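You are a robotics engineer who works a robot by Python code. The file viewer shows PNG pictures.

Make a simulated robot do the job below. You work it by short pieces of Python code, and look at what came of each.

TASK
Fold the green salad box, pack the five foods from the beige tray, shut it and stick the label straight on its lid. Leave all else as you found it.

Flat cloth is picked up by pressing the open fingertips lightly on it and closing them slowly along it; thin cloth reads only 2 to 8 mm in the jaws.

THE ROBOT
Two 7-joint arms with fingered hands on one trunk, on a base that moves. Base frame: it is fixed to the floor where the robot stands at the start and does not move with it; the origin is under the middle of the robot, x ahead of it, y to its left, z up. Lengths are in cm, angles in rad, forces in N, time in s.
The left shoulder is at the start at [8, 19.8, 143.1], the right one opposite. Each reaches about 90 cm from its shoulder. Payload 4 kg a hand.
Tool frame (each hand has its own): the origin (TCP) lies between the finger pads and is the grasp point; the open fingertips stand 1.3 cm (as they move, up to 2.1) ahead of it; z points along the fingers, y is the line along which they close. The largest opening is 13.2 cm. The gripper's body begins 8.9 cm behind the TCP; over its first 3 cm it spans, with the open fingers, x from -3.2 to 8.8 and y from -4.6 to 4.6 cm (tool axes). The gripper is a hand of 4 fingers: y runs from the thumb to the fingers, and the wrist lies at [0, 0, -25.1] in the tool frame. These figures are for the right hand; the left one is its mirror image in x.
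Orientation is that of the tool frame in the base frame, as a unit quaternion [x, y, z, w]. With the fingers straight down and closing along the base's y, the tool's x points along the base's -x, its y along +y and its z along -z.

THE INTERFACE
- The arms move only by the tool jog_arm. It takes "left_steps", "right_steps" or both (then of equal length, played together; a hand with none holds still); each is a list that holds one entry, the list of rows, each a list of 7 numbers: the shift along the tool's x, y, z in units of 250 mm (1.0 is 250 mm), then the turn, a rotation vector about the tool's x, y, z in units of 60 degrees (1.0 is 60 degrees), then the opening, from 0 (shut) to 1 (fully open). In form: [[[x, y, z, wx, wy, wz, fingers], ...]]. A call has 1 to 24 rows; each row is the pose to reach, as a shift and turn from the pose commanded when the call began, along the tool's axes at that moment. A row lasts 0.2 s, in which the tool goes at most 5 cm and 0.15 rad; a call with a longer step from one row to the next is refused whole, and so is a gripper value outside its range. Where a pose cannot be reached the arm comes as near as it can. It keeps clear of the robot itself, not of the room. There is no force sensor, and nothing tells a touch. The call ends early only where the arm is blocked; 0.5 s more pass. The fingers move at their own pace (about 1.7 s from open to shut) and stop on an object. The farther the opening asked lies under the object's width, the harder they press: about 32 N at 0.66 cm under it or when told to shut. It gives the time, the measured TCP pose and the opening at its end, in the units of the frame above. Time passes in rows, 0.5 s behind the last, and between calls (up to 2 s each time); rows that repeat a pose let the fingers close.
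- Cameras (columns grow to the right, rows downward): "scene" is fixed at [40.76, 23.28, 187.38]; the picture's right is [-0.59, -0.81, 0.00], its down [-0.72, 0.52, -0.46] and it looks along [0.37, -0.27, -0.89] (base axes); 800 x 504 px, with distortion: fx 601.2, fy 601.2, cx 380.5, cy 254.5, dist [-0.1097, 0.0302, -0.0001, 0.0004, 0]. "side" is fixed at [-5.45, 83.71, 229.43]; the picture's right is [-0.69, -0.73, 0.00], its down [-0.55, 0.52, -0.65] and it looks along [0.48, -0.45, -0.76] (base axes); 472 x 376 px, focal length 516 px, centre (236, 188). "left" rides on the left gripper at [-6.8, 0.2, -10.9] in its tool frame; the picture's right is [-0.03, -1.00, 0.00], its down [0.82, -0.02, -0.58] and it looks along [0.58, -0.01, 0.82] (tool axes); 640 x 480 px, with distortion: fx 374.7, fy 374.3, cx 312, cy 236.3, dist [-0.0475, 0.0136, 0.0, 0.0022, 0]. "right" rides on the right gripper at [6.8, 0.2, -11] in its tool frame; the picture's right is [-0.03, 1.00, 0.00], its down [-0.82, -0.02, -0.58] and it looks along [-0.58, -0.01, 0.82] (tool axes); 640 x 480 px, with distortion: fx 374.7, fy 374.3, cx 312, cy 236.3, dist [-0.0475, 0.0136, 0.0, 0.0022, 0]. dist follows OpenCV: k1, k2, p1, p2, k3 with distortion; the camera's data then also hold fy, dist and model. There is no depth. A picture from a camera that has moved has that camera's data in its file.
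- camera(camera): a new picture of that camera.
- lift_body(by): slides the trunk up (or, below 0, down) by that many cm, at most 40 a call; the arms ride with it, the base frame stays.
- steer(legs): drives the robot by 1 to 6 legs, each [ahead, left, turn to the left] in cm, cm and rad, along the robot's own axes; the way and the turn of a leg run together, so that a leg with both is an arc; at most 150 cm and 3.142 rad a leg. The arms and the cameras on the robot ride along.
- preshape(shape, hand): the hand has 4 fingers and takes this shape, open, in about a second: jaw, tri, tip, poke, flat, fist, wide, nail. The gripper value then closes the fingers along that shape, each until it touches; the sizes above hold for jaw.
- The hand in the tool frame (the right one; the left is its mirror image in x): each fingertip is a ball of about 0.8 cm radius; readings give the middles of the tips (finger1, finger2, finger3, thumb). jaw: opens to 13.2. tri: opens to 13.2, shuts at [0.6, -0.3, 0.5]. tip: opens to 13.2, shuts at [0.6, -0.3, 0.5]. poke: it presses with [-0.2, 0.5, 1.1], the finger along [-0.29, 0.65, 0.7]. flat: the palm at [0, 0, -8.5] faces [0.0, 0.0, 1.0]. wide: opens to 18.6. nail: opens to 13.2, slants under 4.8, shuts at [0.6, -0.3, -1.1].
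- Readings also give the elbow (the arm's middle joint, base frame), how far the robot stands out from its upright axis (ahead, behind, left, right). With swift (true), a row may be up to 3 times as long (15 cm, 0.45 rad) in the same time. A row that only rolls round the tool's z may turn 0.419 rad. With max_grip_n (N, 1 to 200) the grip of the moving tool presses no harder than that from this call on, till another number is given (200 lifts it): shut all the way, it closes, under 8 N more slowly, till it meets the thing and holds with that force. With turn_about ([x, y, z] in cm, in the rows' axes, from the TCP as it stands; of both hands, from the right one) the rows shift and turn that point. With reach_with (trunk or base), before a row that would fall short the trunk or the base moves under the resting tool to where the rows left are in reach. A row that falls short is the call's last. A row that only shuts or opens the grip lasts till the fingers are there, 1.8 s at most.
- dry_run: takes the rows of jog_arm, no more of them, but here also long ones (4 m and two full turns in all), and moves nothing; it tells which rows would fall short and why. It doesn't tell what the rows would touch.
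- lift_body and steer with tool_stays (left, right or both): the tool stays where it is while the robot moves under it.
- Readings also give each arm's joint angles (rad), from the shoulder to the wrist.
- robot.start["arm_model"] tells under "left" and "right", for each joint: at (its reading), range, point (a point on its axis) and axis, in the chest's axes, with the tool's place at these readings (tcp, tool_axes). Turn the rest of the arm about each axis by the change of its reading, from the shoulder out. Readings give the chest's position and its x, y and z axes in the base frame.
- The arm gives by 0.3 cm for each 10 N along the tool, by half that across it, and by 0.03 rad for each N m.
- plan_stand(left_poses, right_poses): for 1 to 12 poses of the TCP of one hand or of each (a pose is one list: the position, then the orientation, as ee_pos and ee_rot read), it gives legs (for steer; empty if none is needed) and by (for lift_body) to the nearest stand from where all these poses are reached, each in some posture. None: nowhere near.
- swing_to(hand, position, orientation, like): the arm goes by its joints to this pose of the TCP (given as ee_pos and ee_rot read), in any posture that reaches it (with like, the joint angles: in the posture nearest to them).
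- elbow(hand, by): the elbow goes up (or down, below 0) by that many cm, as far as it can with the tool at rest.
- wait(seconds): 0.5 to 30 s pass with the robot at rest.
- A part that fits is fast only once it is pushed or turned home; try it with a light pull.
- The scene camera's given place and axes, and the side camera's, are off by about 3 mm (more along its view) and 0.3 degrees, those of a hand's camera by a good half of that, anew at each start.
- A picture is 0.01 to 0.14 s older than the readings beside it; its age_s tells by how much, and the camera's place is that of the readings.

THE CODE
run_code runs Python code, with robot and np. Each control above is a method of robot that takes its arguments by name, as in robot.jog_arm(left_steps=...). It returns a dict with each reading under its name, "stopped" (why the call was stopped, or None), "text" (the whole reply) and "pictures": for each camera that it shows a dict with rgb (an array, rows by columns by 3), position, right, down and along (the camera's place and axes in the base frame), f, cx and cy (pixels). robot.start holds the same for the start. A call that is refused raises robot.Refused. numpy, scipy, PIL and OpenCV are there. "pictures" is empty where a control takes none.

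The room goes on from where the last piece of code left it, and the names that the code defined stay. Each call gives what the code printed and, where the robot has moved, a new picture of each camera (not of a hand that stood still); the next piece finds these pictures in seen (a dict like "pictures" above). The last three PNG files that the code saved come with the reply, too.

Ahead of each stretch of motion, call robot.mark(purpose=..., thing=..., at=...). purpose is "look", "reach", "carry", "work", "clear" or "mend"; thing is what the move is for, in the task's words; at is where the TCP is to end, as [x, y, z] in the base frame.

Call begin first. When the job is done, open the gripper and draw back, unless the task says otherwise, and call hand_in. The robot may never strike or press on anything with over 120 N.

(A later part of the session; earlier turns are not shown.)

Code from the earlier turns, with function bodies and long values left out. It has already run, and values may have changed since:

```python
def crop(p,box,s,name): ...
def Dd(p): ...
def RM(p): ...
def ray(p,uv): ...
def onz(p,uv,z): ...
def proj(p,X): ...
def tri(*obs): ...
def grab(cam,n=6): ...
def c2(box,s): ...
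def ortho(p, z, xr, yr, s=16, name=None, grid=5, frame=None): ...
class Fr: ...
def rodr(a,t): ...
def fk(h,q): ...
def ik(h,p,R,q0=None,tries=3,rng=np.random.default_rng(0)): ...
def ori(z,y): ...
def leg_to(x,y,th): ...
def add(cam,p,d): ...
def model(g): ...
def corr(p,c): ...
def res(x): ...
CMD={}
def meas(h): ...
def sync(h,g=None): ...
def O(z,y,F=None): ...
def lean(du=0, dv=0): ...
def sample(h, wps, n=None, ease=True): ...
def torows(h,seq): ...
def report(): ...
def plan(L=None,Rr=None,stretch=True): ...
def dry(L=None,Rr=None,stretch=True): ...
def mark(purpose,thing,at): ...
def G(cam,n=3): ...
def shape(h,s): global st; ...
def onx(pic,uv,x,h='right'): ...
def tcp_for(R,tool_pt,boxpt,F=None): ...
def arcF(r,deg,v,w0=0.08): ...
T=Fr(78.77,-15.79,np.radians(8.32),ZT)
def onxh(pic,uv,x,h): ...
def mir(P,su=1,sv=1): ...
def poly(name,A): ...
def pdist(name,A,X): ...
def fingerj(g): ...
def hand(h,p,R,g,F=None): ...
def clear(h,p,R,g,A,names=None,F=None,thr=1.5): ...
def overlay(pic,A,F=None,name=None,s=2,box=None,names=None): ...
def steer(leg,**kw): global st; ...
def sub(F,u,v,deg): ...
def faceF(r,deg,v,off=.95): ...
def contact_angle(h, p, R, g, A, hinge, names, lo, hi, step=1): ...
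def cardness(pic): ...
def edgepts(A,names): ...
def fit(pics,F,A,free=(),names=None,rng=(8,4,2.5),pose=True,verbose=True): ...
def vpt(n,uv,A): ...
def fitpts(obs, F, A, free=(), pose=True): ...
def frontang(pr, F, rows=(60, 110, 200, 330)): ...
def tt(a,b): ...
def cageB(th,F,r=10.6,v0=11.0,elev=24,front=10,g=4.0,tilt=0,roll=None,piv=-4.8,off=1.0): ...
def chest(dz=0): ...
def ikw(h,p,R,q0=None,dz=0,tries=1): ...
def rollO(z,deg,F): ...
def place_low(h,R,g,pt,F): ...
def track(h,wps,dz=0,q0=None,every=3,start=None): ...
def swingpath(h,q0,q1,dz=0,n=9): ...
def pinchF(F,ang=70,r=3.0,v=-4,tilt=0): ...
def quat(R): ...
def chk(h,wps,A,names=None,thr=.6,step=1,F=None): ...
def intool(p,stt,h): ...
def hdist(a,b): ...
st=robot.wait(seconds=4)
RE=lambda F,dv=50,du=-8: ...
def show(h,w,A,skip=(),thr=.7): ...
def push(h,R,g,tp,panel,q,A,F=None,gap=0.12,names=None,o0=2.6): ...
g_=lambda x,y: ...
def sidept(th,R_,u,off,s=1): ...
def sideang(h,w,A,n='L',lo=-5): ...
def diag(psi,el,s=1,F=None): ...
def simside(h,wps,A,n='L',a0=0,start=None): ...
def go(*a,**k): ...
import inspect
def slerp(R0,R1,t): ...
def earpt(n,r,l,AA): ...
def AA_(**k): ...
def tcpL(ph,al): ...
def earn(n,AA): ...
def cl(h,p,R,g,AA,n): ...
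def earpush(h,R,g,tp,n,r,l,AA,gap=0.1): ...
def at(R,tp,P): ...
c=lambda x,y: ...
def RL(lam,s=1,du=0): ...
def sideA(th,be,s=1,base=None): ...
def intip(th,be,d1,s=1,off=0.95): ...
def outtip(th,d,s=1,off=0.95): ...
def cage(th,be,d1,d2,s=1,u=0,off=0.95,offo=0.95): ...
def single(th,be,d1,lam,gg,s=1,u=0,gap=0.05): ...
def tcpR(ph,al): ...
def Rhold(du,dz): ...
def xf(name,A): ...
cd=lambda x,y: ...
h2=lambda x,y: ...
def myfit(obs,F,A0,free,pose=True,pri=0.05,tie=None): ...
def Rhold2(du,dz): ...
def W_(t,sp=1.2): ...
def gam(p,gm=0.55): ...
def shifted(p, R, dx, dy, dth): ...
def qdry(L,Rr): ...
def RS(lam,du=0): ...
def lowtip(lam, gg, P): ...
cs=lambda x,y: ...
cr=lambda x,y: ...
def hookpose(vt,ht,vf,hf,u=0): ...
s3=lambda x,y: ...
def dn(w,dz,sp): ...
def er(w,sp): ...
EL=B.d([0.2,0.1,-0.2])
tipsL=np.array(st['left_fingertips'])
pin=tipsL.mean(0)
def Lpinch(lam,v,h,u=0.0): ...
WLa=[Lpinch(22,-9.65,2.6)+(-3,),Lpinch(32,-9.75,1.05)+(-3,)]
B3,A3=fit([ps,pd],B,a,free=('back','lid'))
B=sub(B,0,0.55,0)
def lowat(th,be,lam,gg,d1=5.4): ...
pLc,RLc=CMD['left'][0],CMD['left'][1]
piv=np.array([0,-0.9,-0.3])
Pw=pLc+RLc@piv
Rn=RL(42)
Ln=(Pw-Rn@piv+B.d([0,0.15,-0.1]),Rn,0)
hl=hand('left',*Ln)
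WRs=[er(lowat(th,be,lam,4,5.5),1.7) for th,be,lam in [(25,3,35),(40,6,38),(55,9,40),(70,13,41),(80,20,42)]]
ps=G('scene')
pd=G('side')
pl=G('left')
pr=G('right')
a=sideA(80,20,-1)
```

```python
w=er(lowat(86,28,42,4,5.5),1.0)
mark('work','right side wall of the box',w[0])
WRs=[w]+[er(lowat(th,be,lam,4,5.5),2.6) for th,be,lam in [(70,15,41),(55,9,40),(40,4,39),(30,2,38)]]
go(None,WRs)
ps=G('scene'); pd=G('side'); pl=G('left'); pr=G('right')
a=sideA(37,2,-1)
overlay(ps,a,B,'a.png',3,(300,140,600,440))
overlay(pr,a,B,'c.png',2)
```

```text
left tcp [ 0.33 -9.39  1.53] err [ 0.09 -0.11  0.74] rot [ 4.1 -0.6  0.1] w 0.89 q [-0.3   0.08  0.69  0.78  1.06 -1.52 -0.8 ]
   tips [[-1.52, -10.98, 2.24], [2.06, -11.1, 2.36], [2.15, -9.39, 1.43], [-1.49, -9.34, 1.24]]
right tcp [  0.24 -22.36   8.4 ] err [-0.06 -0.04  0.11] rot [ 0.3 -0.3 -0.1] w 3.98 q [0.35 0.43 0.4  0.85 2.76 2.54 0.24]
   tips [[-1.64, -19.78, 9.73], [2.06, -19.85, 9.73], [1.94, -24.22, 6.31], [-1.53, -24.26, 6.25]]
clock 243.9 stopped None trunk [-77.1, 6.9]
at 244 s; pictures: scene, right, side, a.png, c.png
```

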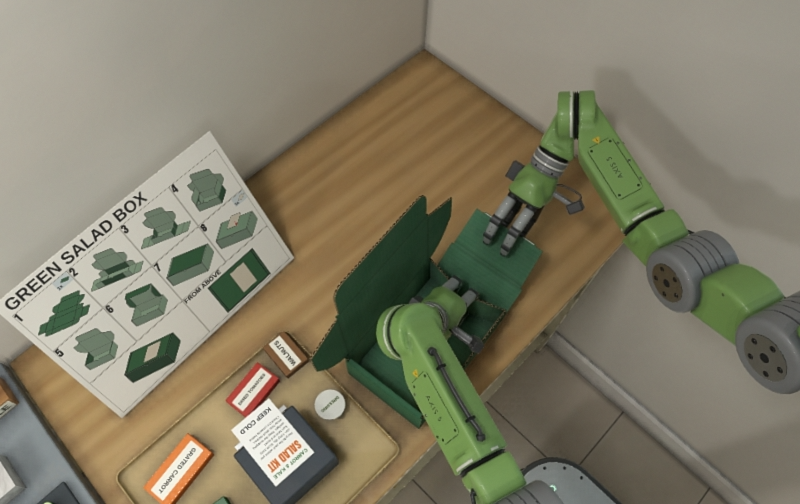

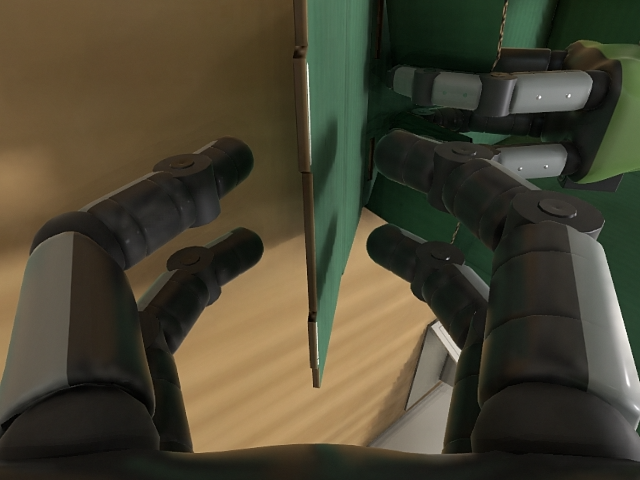

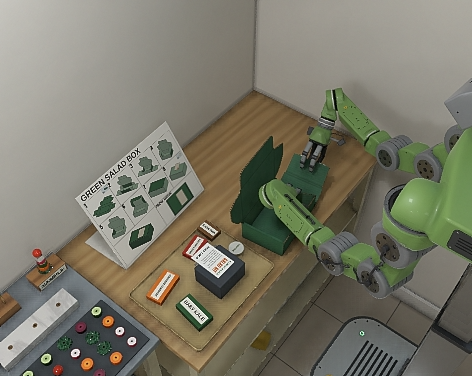

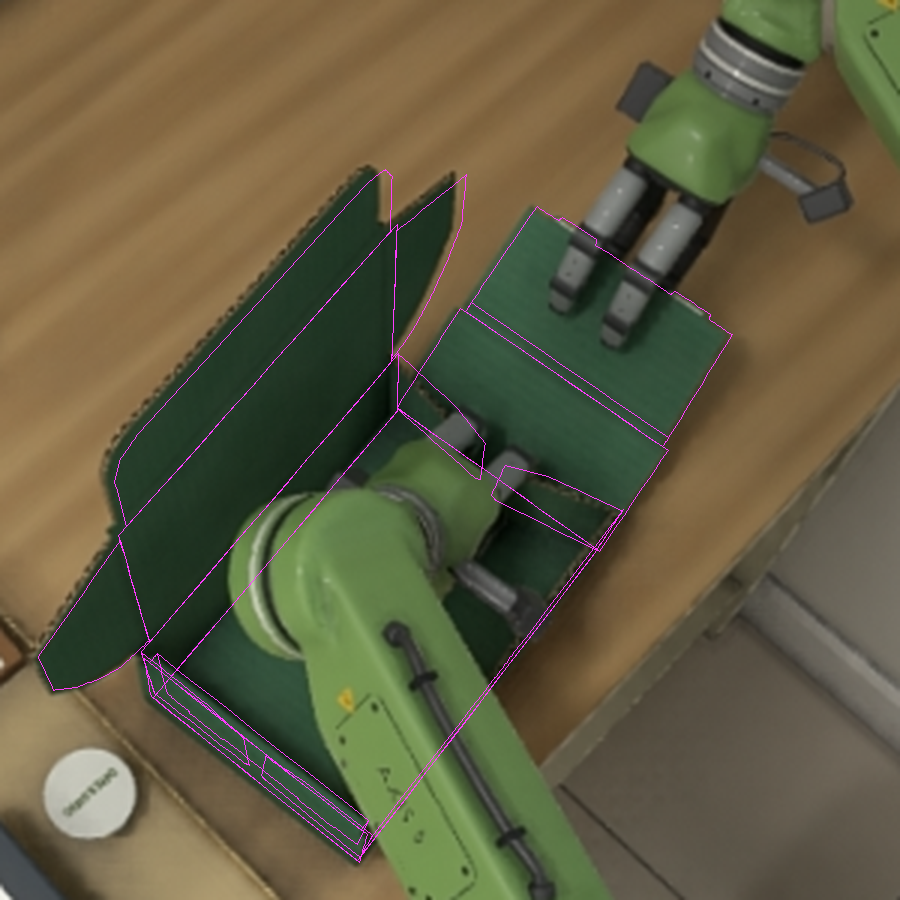

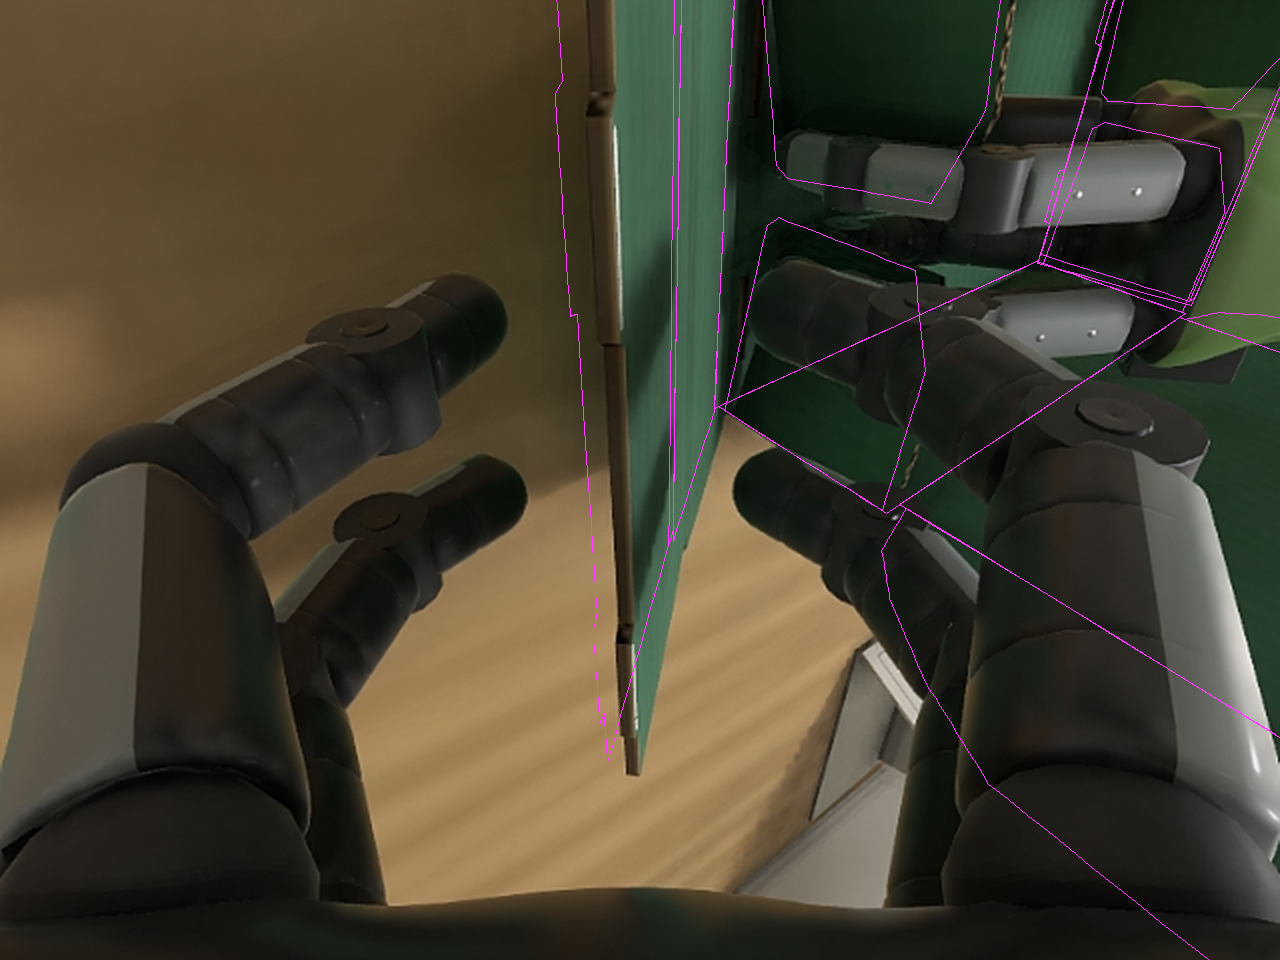

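```python
B=sub(B,0.15,0.2,0); A=sideA(38.5,2,-1); A.update(earFR=84,earBR=84)
EL=B.d([0.2,0.05,-0.15]); ER=B.d([0.2,0.05,-0.1])
WLa=[(B([0.1,-10.5,1.9]),RL(35),3.2,-3),(B([0.1,-11.1,5]),RL(22),3.5,1.6),(B([0.1,-10.3,9.8]),RL(10),3.5,2.5),(B([0,-1,9.3]),RL(5),3,3.5),(B([0,4.2,4])+EL,RL(2),3,3),(B([0,4.2,1.05])+EL,RL(1),3,1.3)]
WRa=[(B([0,-25.3,11.6]),RS(38),3,2.5),(B([0,-28.8,10.3]),RS(40),1.5,2),(B([0,-28.8,7.3]),RS(42),1.5,2)]
chk('left',WLa,A); print('-'); chk('right',WRa,A)
for lam in (42,45):
  for args in [(38.5,2,5,lam,1.5),(45,4,5,lam,1.5),(55,8,5,lam,2),(70,18,5,lam,3.5),(80,30,5,lam,4.8)]:
    p,R,gg,l_=single(*args,s=-1)
    print(args,np.round(B.inv(p),2),clear('right',p,R,gg,sideA(args[0],args[1],-1),thr=1.2),np.round(ikw('right',p,R,np.array(st['right_joint angles']))[0],2))
print(qdry(WLa,WRa))
print(np.round(T.inv(WRa[-1][0]-WRa[-1][1][:,2]*25.1),1))
```

```text
0 [ 0.1 -9.8  1.1] {'base': (-0.93, 'T2.0'), 'earFR': (0.01, 'F2.0'), 'earBR': (-0.0, 'F2.0')}
1 [  0.1 -10.1   1.5] {'base': (-0.93, 'T2.6'), 'earFR': (-0.72, 'F2.0'), 'earBR': (-0.73, 'F2.0')}
2 [  0.1 -10.5   1.9] {'base': (-0.9, 'T3.0'), 'earFR': (-1.04, 'F1.6'), 'earBR': (-1.05, 'F1.6')}
3 [  0.1 -10.8   3.2] {'base': (0.56, 'T3.0'), 'earFR': (-0.2, 'F3.0'), 'earBR': (-0.18, 'F3.0')}
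4 [  0.1 -11.    4.7] {'earFR': (0.22, 'F3.0'), 'earBR': (0.24, 'F3.0')}
5 [  0.1 -10.8   6.9] {'earFR': (0.15, 'F3.0'), 'earBR': (0.1, 'F3.0')}
13 [0.2 4.3 2.1] {'base': (0.59, 'T3.0')}
14 [0.2 4.3 0.9] {'base': (-0.64, 'T3.0')}
-
(38.5, 2, 5, 42, 1.5) [  0.   -25.93   5.18] {'inR': (0.05, 'F1.6')} 0.22
(45, 4, 5, 42, 1.5) [ -0.   -24.76   7.1 ] {'inR': (0.06, 'F1.6')} 0.0
(55, 8, 5, 42, 2) [ -0.   -22.53   9.49] {'inR': (0.06, 'F1.8')} 0.0
(70, 18, 5, 42, 3.5) [  0.   -18.21  11.46] {'inR': (0.05, 'F2.0')} 0.0
(80, 30, 5, 42, 4.8) [ -0.   -15.15  11.44] {'inR': (0.05, 'F3.0')} 0.0
(38.5, 2, 5, 45, 1.5) [ -0.   -25.79   5.23] {'inR': (0.06, 'F1.6')} 0.81
(45, 4, 5, 45, 1.5) [  0.   -24.57   7.16] {'inR': (0.06, 'F1.8')} 0.0
(55, 8, 5, 45, 2) [  0.   -22.37   9.46] {'inR': (0.05, 'F2.0')} 0.0
(70, 18, 5, 45, 3.5) [  0.   -18.03  11.35] {'inR': (0.05, 'F2.0')} 0.0
(80, 30, 5, 45, 4.8) [  0.   -15.05  11.3 ] {'inR': (0.05, 'F3.0')} 0.0
every row is in reach
[ -7.4 -30.1  26. ]
at 244 s; pictures: scene, side
```

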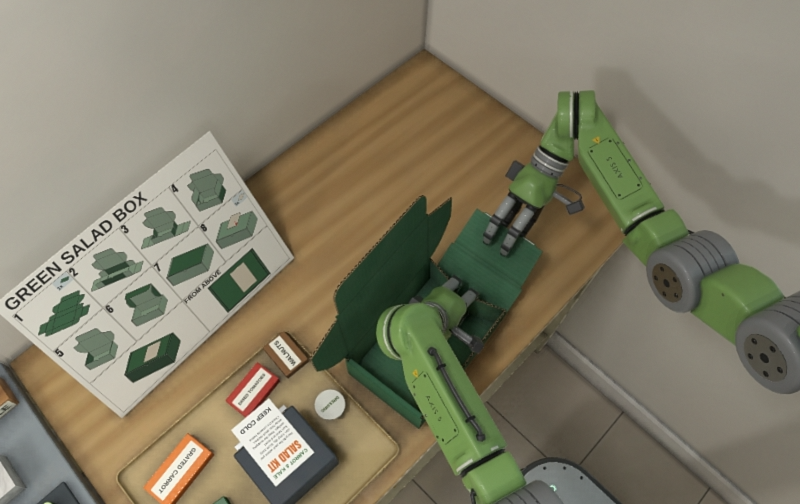

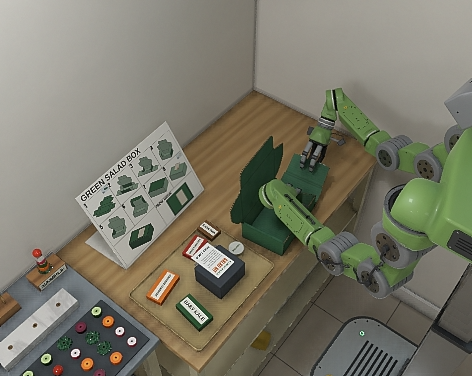

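```python
WLa[1]=(B([0.1,-11.7,5]),RL(22),3.6,1.6); WLa[2]=(B([0.1,-11.0,9.8]),RL(10),3.6,2.5)
WRa=[(B([0,-25.3,11.6]),RS(38),3,2.0),(B([0,-28.8,10.3]),RS(40),1.5,1.5),(B([0,-28.8,7.3]),RS(40),1.5,1.5)]
mark('reach','floor of the box',WLa[-1][0])
go(WLa,WRa,max_grip_n=200)
ps=G('scene'); pd=G('side'); pl=G('left'); pr=G('right')
B3,A3=fit([ps,pd,pr],B,A,free=('back','lid','outR'))
overlay(ps,A3,B3,'a.png',3,(300,140,600,440))
overlay(pr,A3,B3,'c.png',1)
overlay(gam(pl,.7),A3,B3,'b.png',1)
```

```text
left tcp [0.06 4.35 1.9 ] err [-0.14  0.1   1.  ] rot [ 0.4 -0.4 -0.2] w 3.16 q [-0.33  0.02  0.9   0.74  0.68 -2.02 -0.45]
   tips [[-1.79, 2.03, 1.39], [1.87, 2.06, 1.38], [1.9, 6.66, 1.44], [-1.8, 6.69, 1.35]]
right tcp [ -0.24 -28.74   7.56] err [-0.24  0.06  0.26] rot [-0.   0.1  0. ] w 1.6 q [0.46 0.63 0.27 0.65 2.78 2.48 0.12]
   tips [[-2.0, -27.19, 8.02], [1.54, -27.21, 8.16], [1.58, -29.56, 6.22], [-2.07, -29.65, 6.16]]
clock 247.5 stopped None trunk [-77.1, 6.9]
fit [-0.    0.56  0.09 85.72 -0.09 27.4 ] n [338, 303, 9] med 0.139
at 248 s; pictures: scene, right, left, side, a.png, c.png, b.png
```

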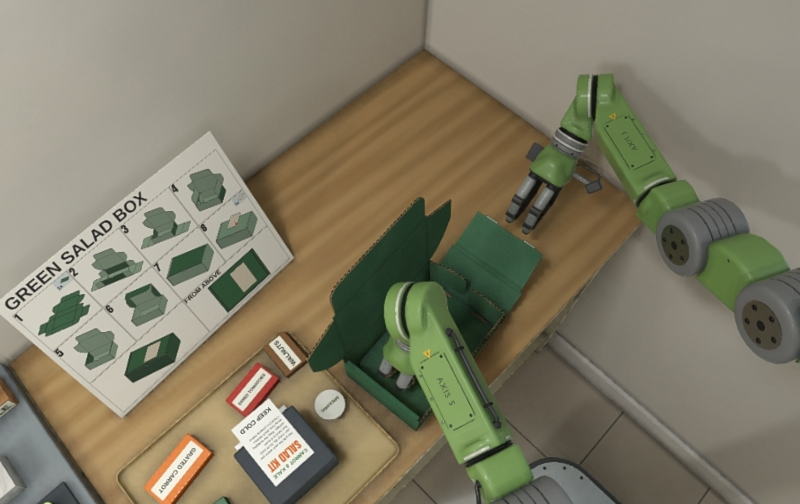

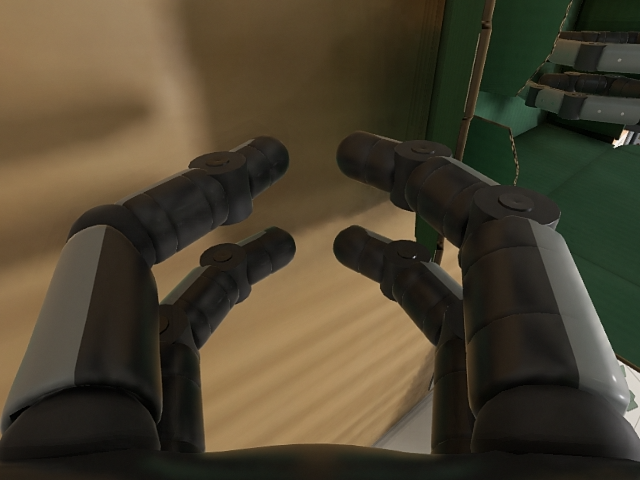

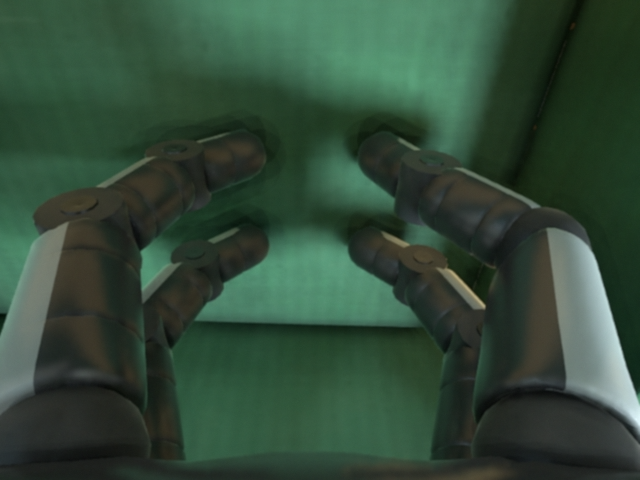

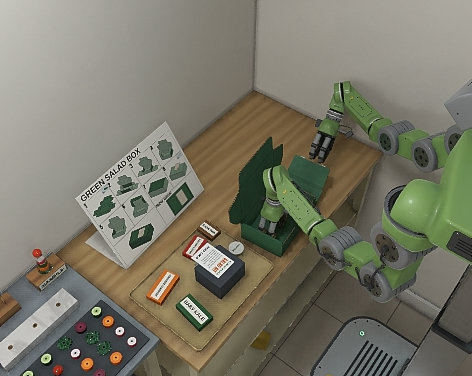

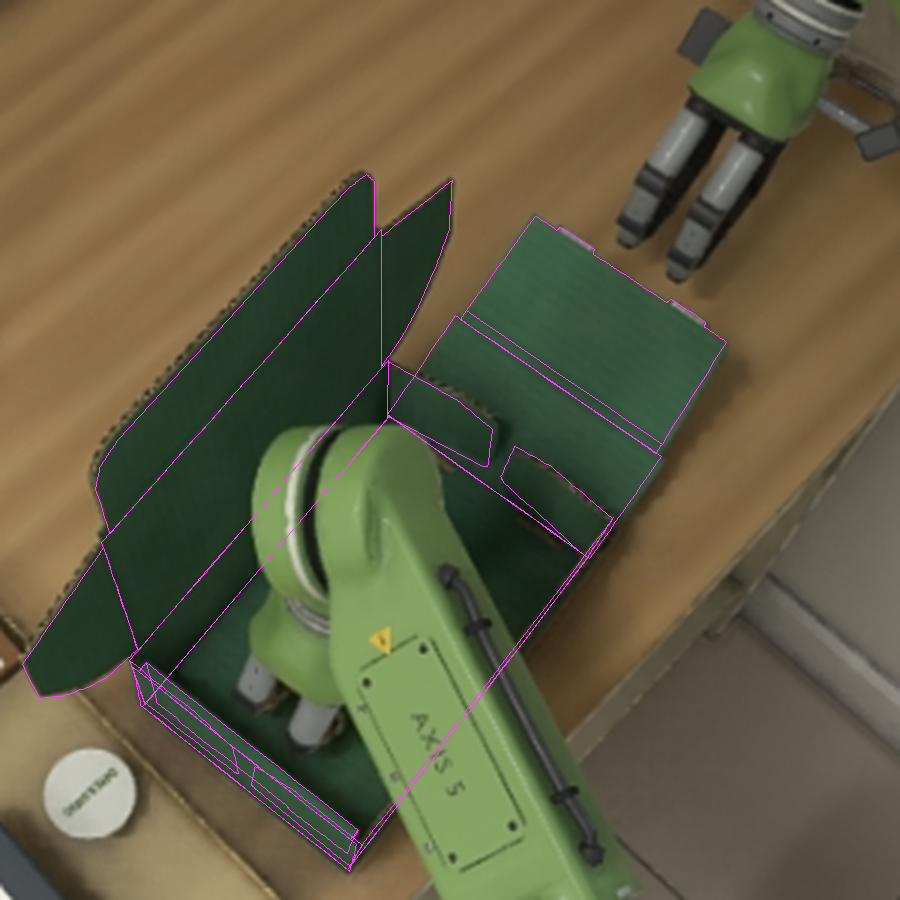

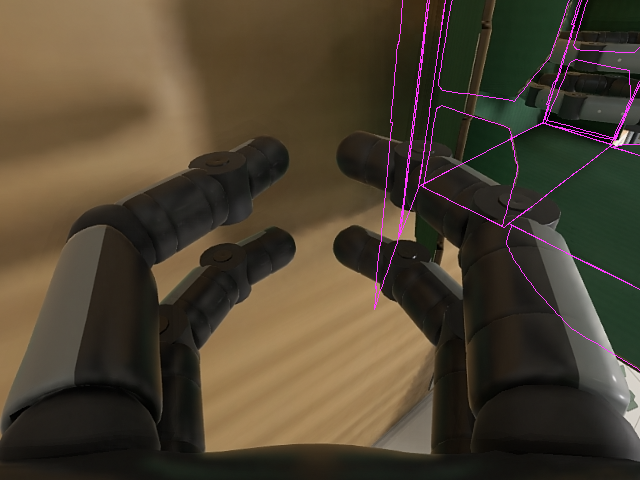

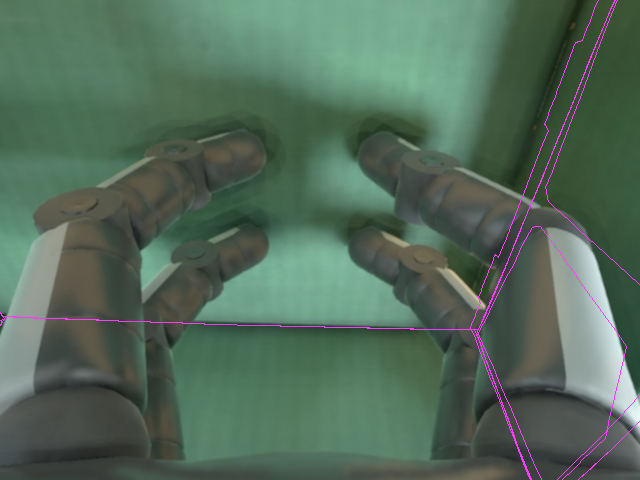

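```python
B=sub(B3,0,-0.1,0); A=AA_(back=85.7,lid=0)
for th in (34,36,38,40):
    a=sideA(th,2,-1)
    print(th,[np.round(proj(pr,B(vpt('inR',(u,-27.45),a)))).ravel().tolist() for u in (-2,0,7.1)])
crop(gam(pr,.7),(400,0,640,300),3,'a.png')
def cageR(th,be,d1,d2):
    return cage(th,be,d1,d2,-1)
for args in [(88,55,5.0,7.1),(89,65,5.2,6.8),(89.5,80,5.2,6.5),(89.5,97,5.2,6.2),(89.5,115,5.4,5.4),(89.5,135,5.4,4.3)]:
    c_=cageR(*args); print(args,np.round(B.inv(c_[0]),2),np.round(c_[2:],1),clear('right',*c_[:3],sideA(args[0],args[1],-1,AA_(earFR=90,earBR=90)),thr=.3),hdist(tuple(CMD['left']),c_[:3]))
```

```text
34 [[437.0, 145.0], [429.0, 193.0], [407.0, 318.0]]
36 [[452.0, 146.0], [443.0, 194.0], [418.0, 319.0]]
38 [[468.0, 147.0], [457.0, 196.0], [429.0, 321.0]]
40 [[483.0, 147.0], [472.0, 196.0], [440.0, 322.0]]
(88, 55, 5.0, 7.1) [ -0.   -11.24   9.93] [ 5.1 46.2] {'outR': (0.05, 'T3.0'), 'topR': (0.15, 'T3.0'), 'inR': (0.05, 'F3.0')} (7.2, 'palm', 'F3.0')
(89, 65, 5.2, 6.8) [ -0.   -10.62   9.5 ] [ 5.5 38.8] {'outR': (0.05, 'T3.0'), 'inR': (0.05, 'F3.0')} (6.1, 'palm', 'F3.0')
(89.5, 80, 5.2, 6.5) [ -0.   -10.1    8.75] [ 5.6 28.7] {'outR': (0.05, 'T3.0'), 'inR': (0.05, 'F3.0')} (5.1, 'palm', 'F2.2')
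(89.5, 97, 5.2, 6.2) [ 0.   -9.81  7.84] [ 5.4 17.8] {'outR': (0.05, 'T3.0'), 'inR': (0.05, 'F3.0')} (4.3, 'palm', 'F2.0')
(89.5, 115, 5.4, 5.4) [ 0.   -9.69  6.55] [5.3 9.5] {'earFR': (0.3, 'T3.0'), 'earBR': (0.3, 'T3.0'), 'outR': (0.05, 'T3.0'), 'inR': (0.05, 'F3.0')} (3.5, 'F0.6', 'F2.0')
(89.5, 135, 5.4, 4.3) [  0.   -10.     5.09] [4.5 3.8] {'earFR': (0.29, 'T3.0'), 'earBR': (0.29, 'T3.0'), 'outR': (0.05, 'T3.0'), 'inR': (0.05, 'F3.0')} (3.4, 'F1.0', 'F2.0')
at 248 s; pictures: a.png
```

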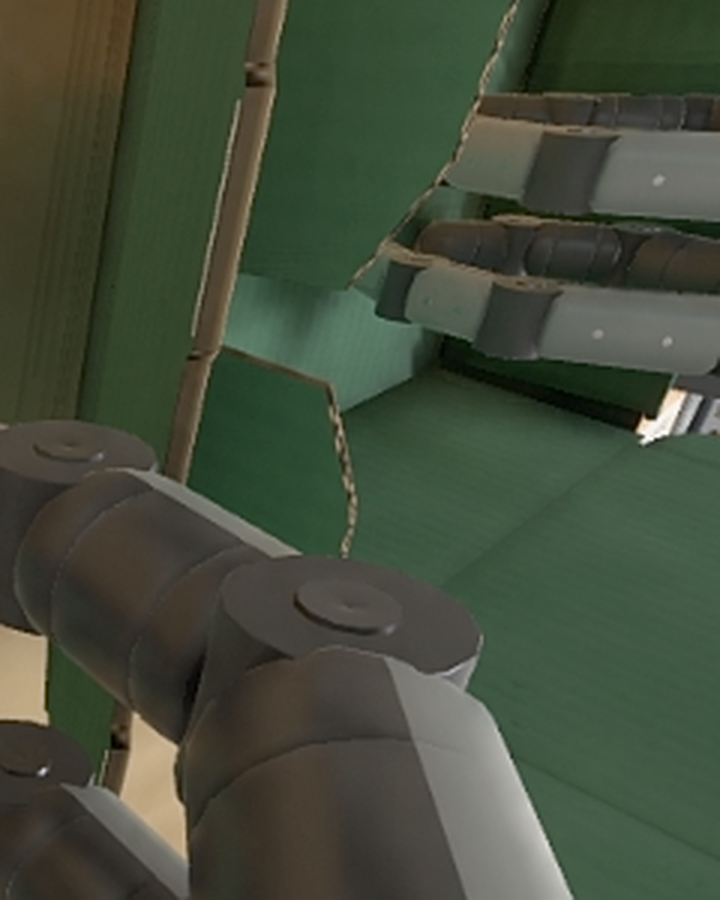

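```python
ER=B.d([0.2,0.0,-0.2])
SS=[single(37,2,5,40,1.5,-1),single(45,4,5,41,1.5,-1),single(55,8,5,42,2,-1),single(70,18,5,42,3.5,-1),single(80,30,5,42,4.8,-1),single(88,55,5.0,42,5.3,-1)]
WRs=[er(SS[0][:3],1.5)]+[er(s_[:3],1.5) for s_ in SS[1:]]
print(qdry(None,WRs))
mark('work','right side wall of the box',WRs[-1][0])
go(None,WRs)
ps=G('scene'); pd=G('side'); pr=G('right')
a=sideA(89,53,-1,AA_(earFR=90,earBR=90))
overlay(ps,a,B,'a.png',3,(300,140,600,440))
overlay(gam(pr,.7),a,B,'c.png',2)
```

```text
every row is in reach
left tcp [0.15 3.81 1.81] err [-0.06  0.03  0.91] rot [ 0.5 -0.5 -0.3] w 3.17 q [-0.33  0.02  0.9   0.74  0.68 -2.02 -0.45]
   tips [[-1.68, 1.42, 1.27], [1.96, 1.51, 1.29], [1.92, 6.16, 1.25], [-1.58, 6.17, 1.3]]
right tcp [ -0.01 -11.52  10.27] err [-0.21 -0.06  0.4 ] rot [ 0.4 -0.2  0.1] w 5.32 q [0.16 0.4  0.16 1.28 2.88 2.57 0.5 ]
   tips [[-1.79, -8.61, 12.19], [1.8, -8.4, 12.2], [1.82, -13.77, 7.67], [-1.82, -13.65, 7.57]]
clock 251.2 stopped None trunk [-77.1, 6.9]
at 251 s; pictures: scene, right, side, a.png, c.png
```

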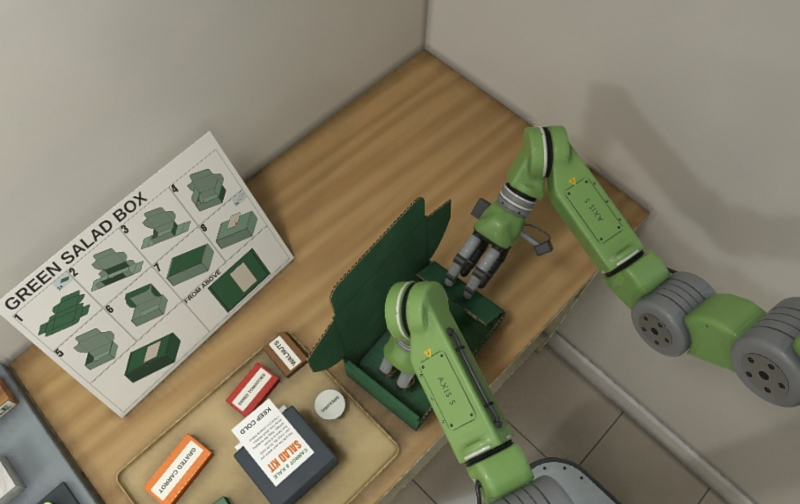

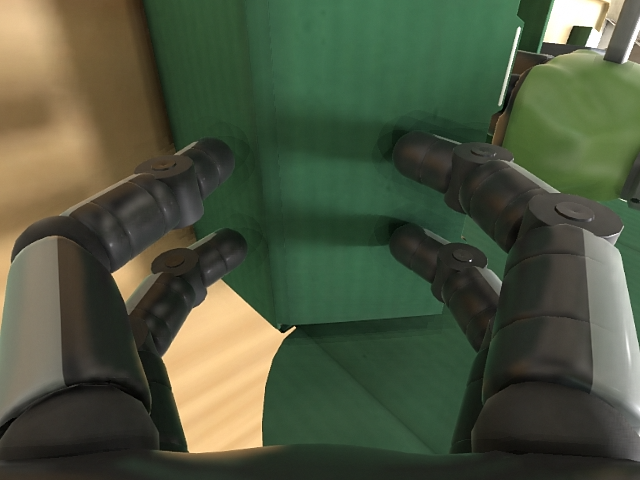

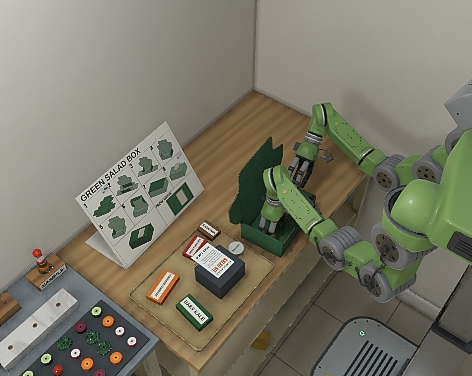

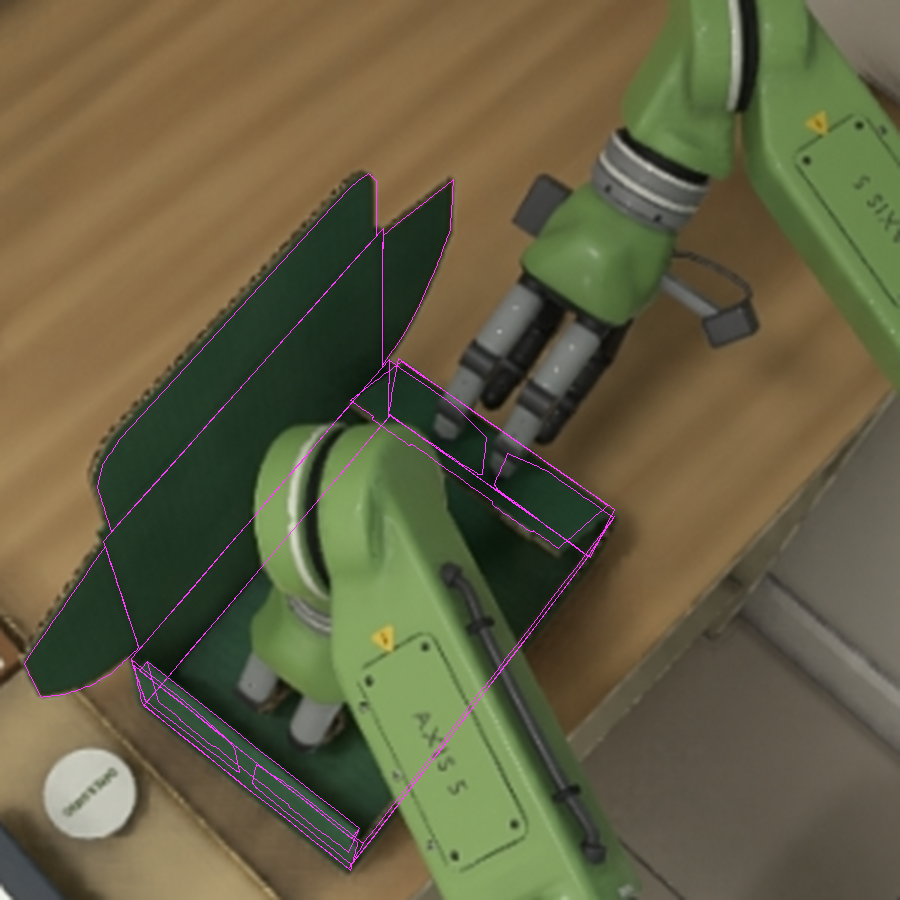

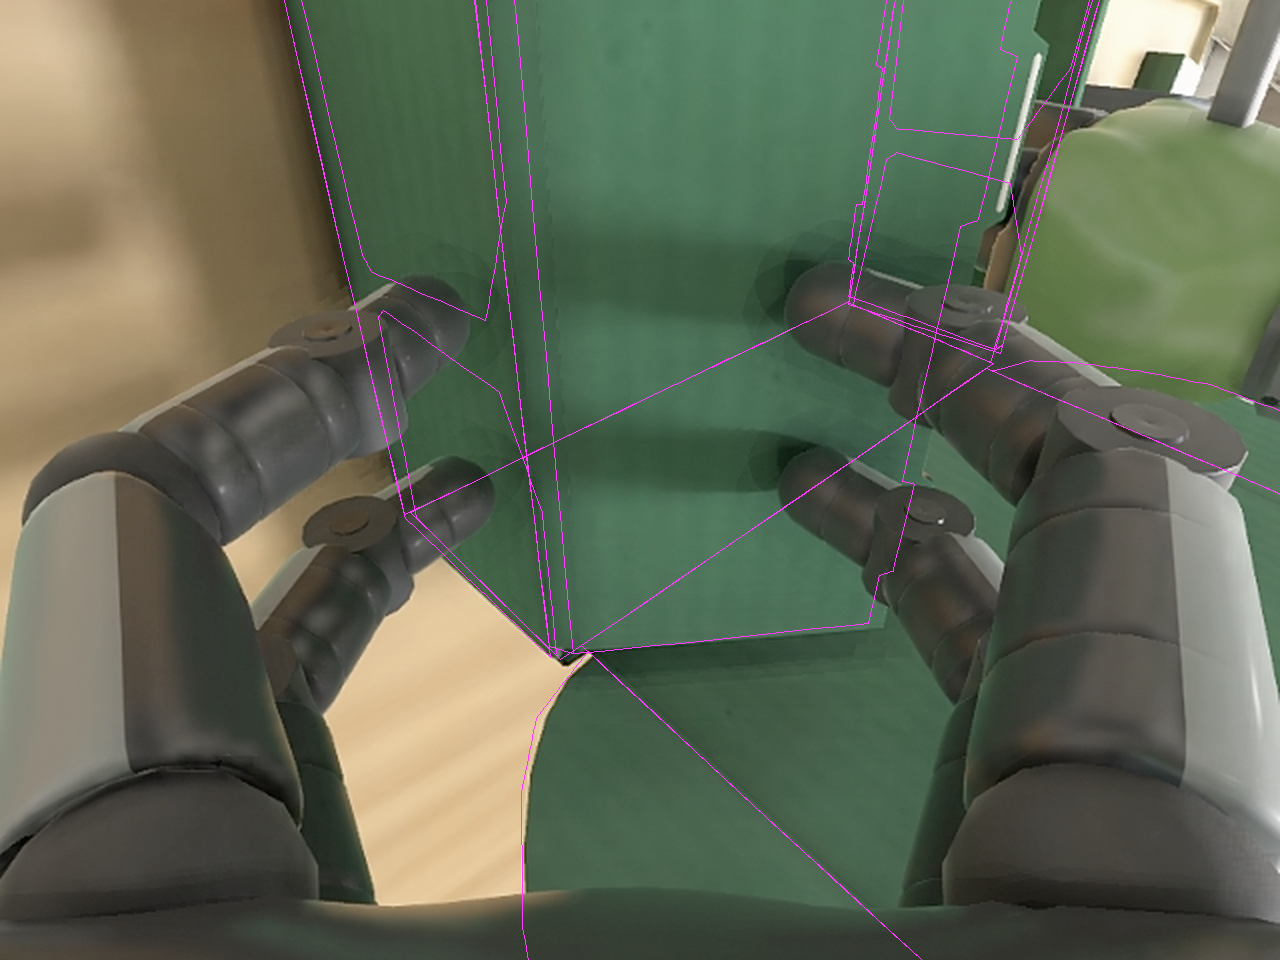

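```python
B=sub(B,0,0.1,0)
ER=B.d([0.15,0.05,-0.35])
CS=[cageR(*x) for x in [(90,65,5.2,6.8),(90,80,5.2,5.8),(90,97,5.2,4.6),(90,115,5.05,3.9),(90,135,4.85,3.6)]]
for c_ in CS: print(np.round(B.inv(c_[0]),2),np.round(c_[2:],1))
WRs=[er(c_[:3],1.0) for c_ in CS]
print(qdry(None,WRs))
mark('work','right inner wall of the box',WRs[-1][0])
go(None,WRs)
ps=G('scene'); pd=G('side'); pr=G('right')
a=sideA(90,135,-1,AA_(earFR=90,earBR=90))
overlay(ps,a,B,'a.png',3,(300,140,600,440))
overlay(gam(pr,.7),a,B,'c.png',2)
```

```text
[  0.   -10.45   9.47] [ 5.5 37.8]
[  0.   -10.06   8.36] [ 5.9 32.9]
[-0.   -9.83  6.98] [ 6.1 28.8]
[-0.   -9.91  5.82] [ 5.4 22.8]
[  0.   -10.25   4.91] [ 4.2 14.3]
every row is in reach
left tcp [0.08 3.77 1.91] err [-0.13  0.09  1.01] rot [ 0.3 -0.3 -0.5] w 2.95 q [-0.33  0.02  0.9   0.73  0.68 -2.02 -0.45]
   tips [[-1.74, 1.46, 1.37], [1.88, 1.47, 1.39], [1.93, 6.13, 1.39], [-1.74, 6.04, 1.43]]
right tcp [  0.08 -10.2    5.14] err [-0.07  0.    0.58] rot [ 0.1 -0.5 -0.1] w 4.71 q [-0.08  0.32  0.2   1.38  2.49  2.41  0.7 ]
   tips [[-1.68, -7.32, 5.52], [1.85, -7.27, 5.49], [1.92, -13.0, 4.02], [-1.71, -13.13, 3.83]]
clock 253.1 stopped None trunk [-76.8, 7.2]
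at 253 s; pictures: scene, right, side, a.png, c.png
```

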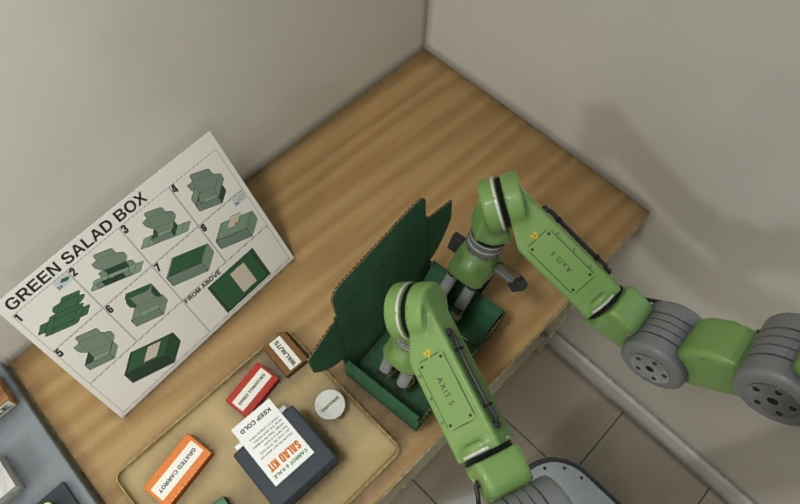

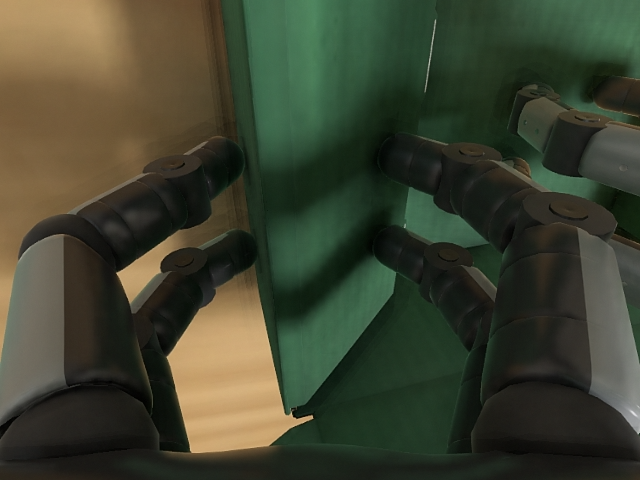

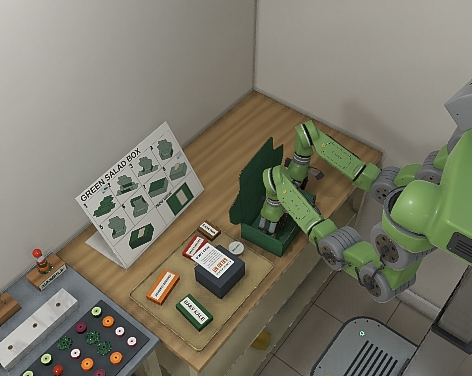

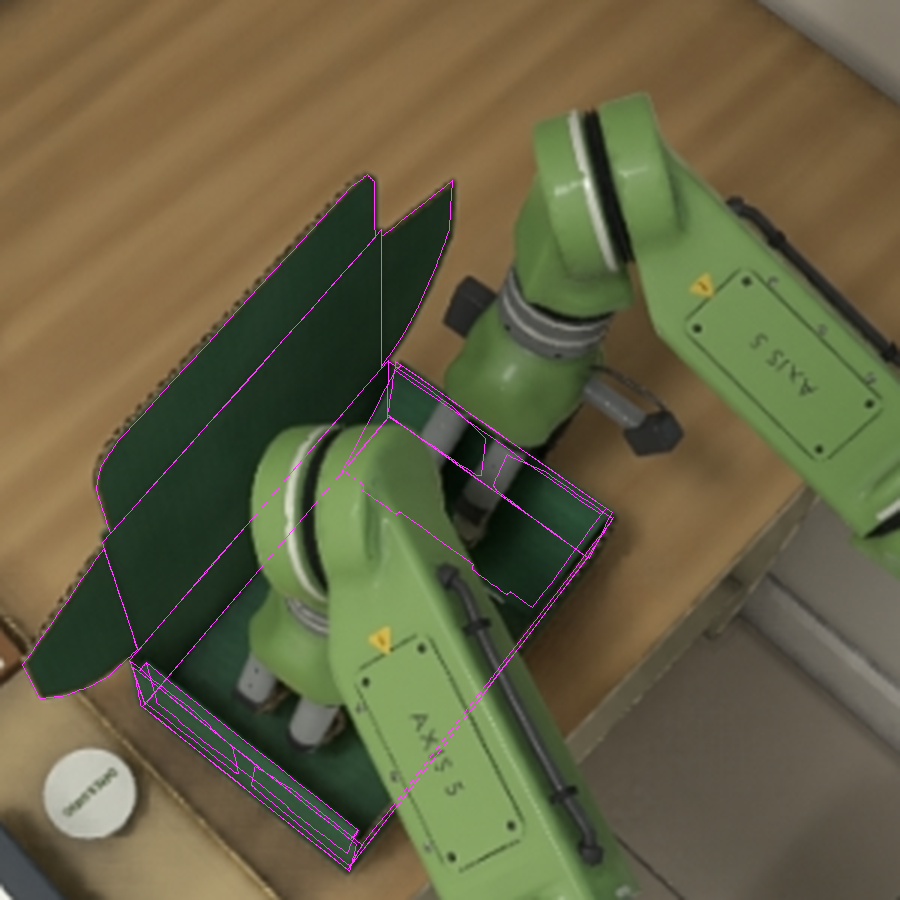

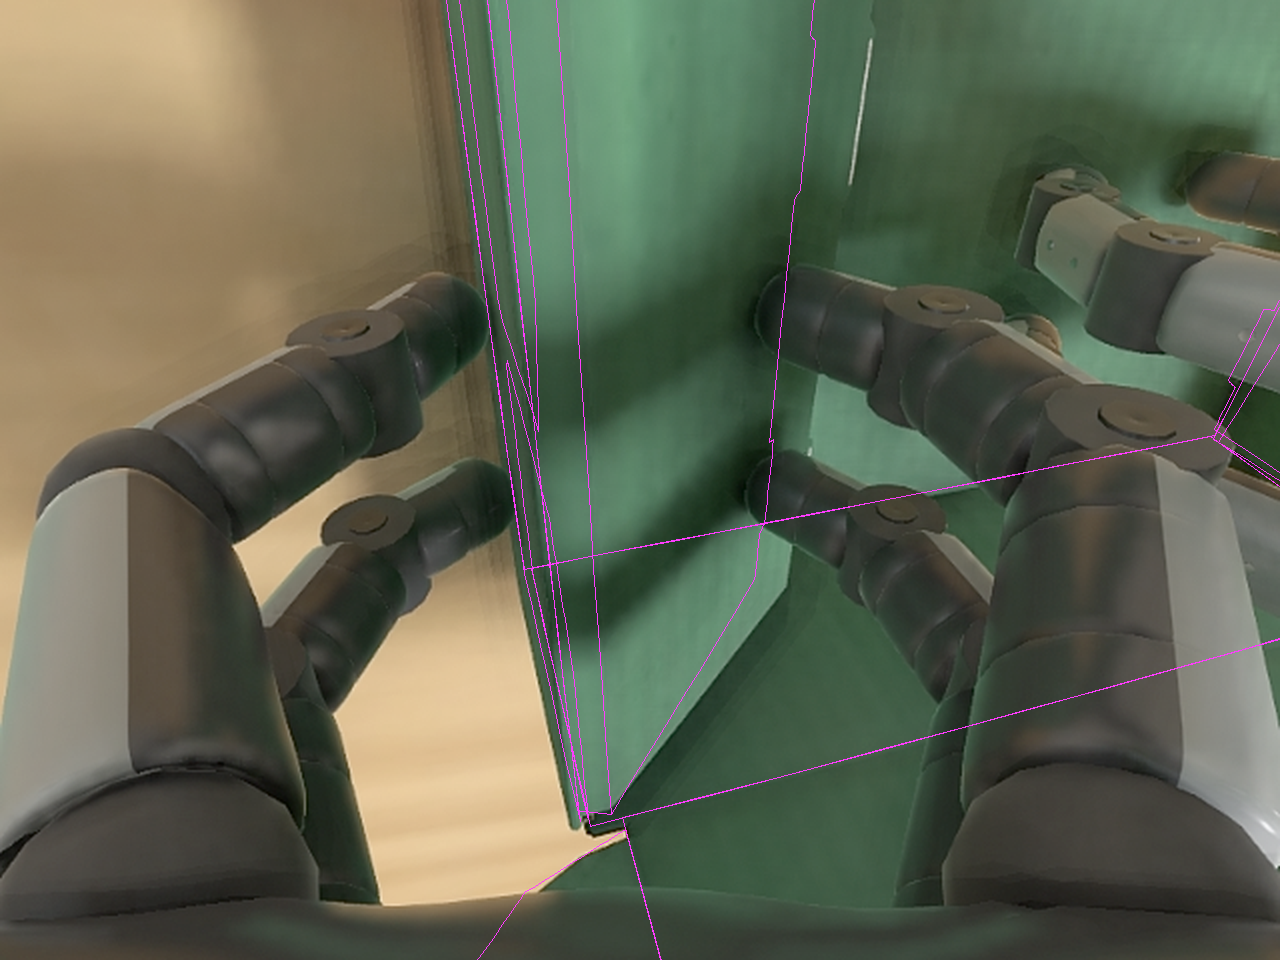

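```python
ER=B.d([0.1,0.0,-0.35])
CS=[cageR(*x) for x in [(90,150,4.1,3.85),(90,168,3.8,3.85)]]
for c_ in CS: print(np.round(B.inv(c_[0]),2),np.round(c_[2:],1))
WRs=[(CS[0][0]+ER,RS(9),CS[0][2],-3),(CS[1][0]+ER,RS(4),CS[1][2],-3),(B([0,-11.55,4.25])+ER,RS(2),0,-3)]
print(qdry(None,WRs))
mark('work','right inner wall of the box',WRs[-1][0])
go(None,WRs)
pr=G('right')
a=sideA(90,180,-1,AA_(earFR=90,earBR=90))
crop(gam(pr),(160,0,480,480),2,'b.png')
overlay(gam(pr),a,B,'c.png',2,(160,0,480,480))
```

```text
[  0.   -10.81   4.84] [ 2.9 10.1]
[ -0.   -11.33   4.57] [1.7 4.3]
every row is in reach
left tcp [0.08 3.78 1.89] err [-0.12  0.09  0.99] rot [ 0.6 -0.6 -0.3] w 3.03 q [-0.34  0.02  0.9   0.74  0.67 -2.02 -0.45]
   tips [[-1.73, 1.54, 1.41], [1.89, 1.48, 1.37], [1.93, 6.14, 1.39], [-1.74, 6.05, 1.41]]
right tcp [ -0.13 -11.33   4.22] err [-0.23  0.22  0.32] rot [ 0.2 -0.3  0.1] w 2.32 q [-0.17  0.3   0.22  1.36  2.26  2.41  0.71]
   tips [[-1.92, -9.74, 3.93], [1.64, -9.66, 3.96], [1.7, -12.93, 3.82], [-1.97, -12.77, 3.87]]
clock 255.4 stopped None trunk [-76.8, 7.2]
at 256 s; pictures: scene, right, side, b.png, c.png
```

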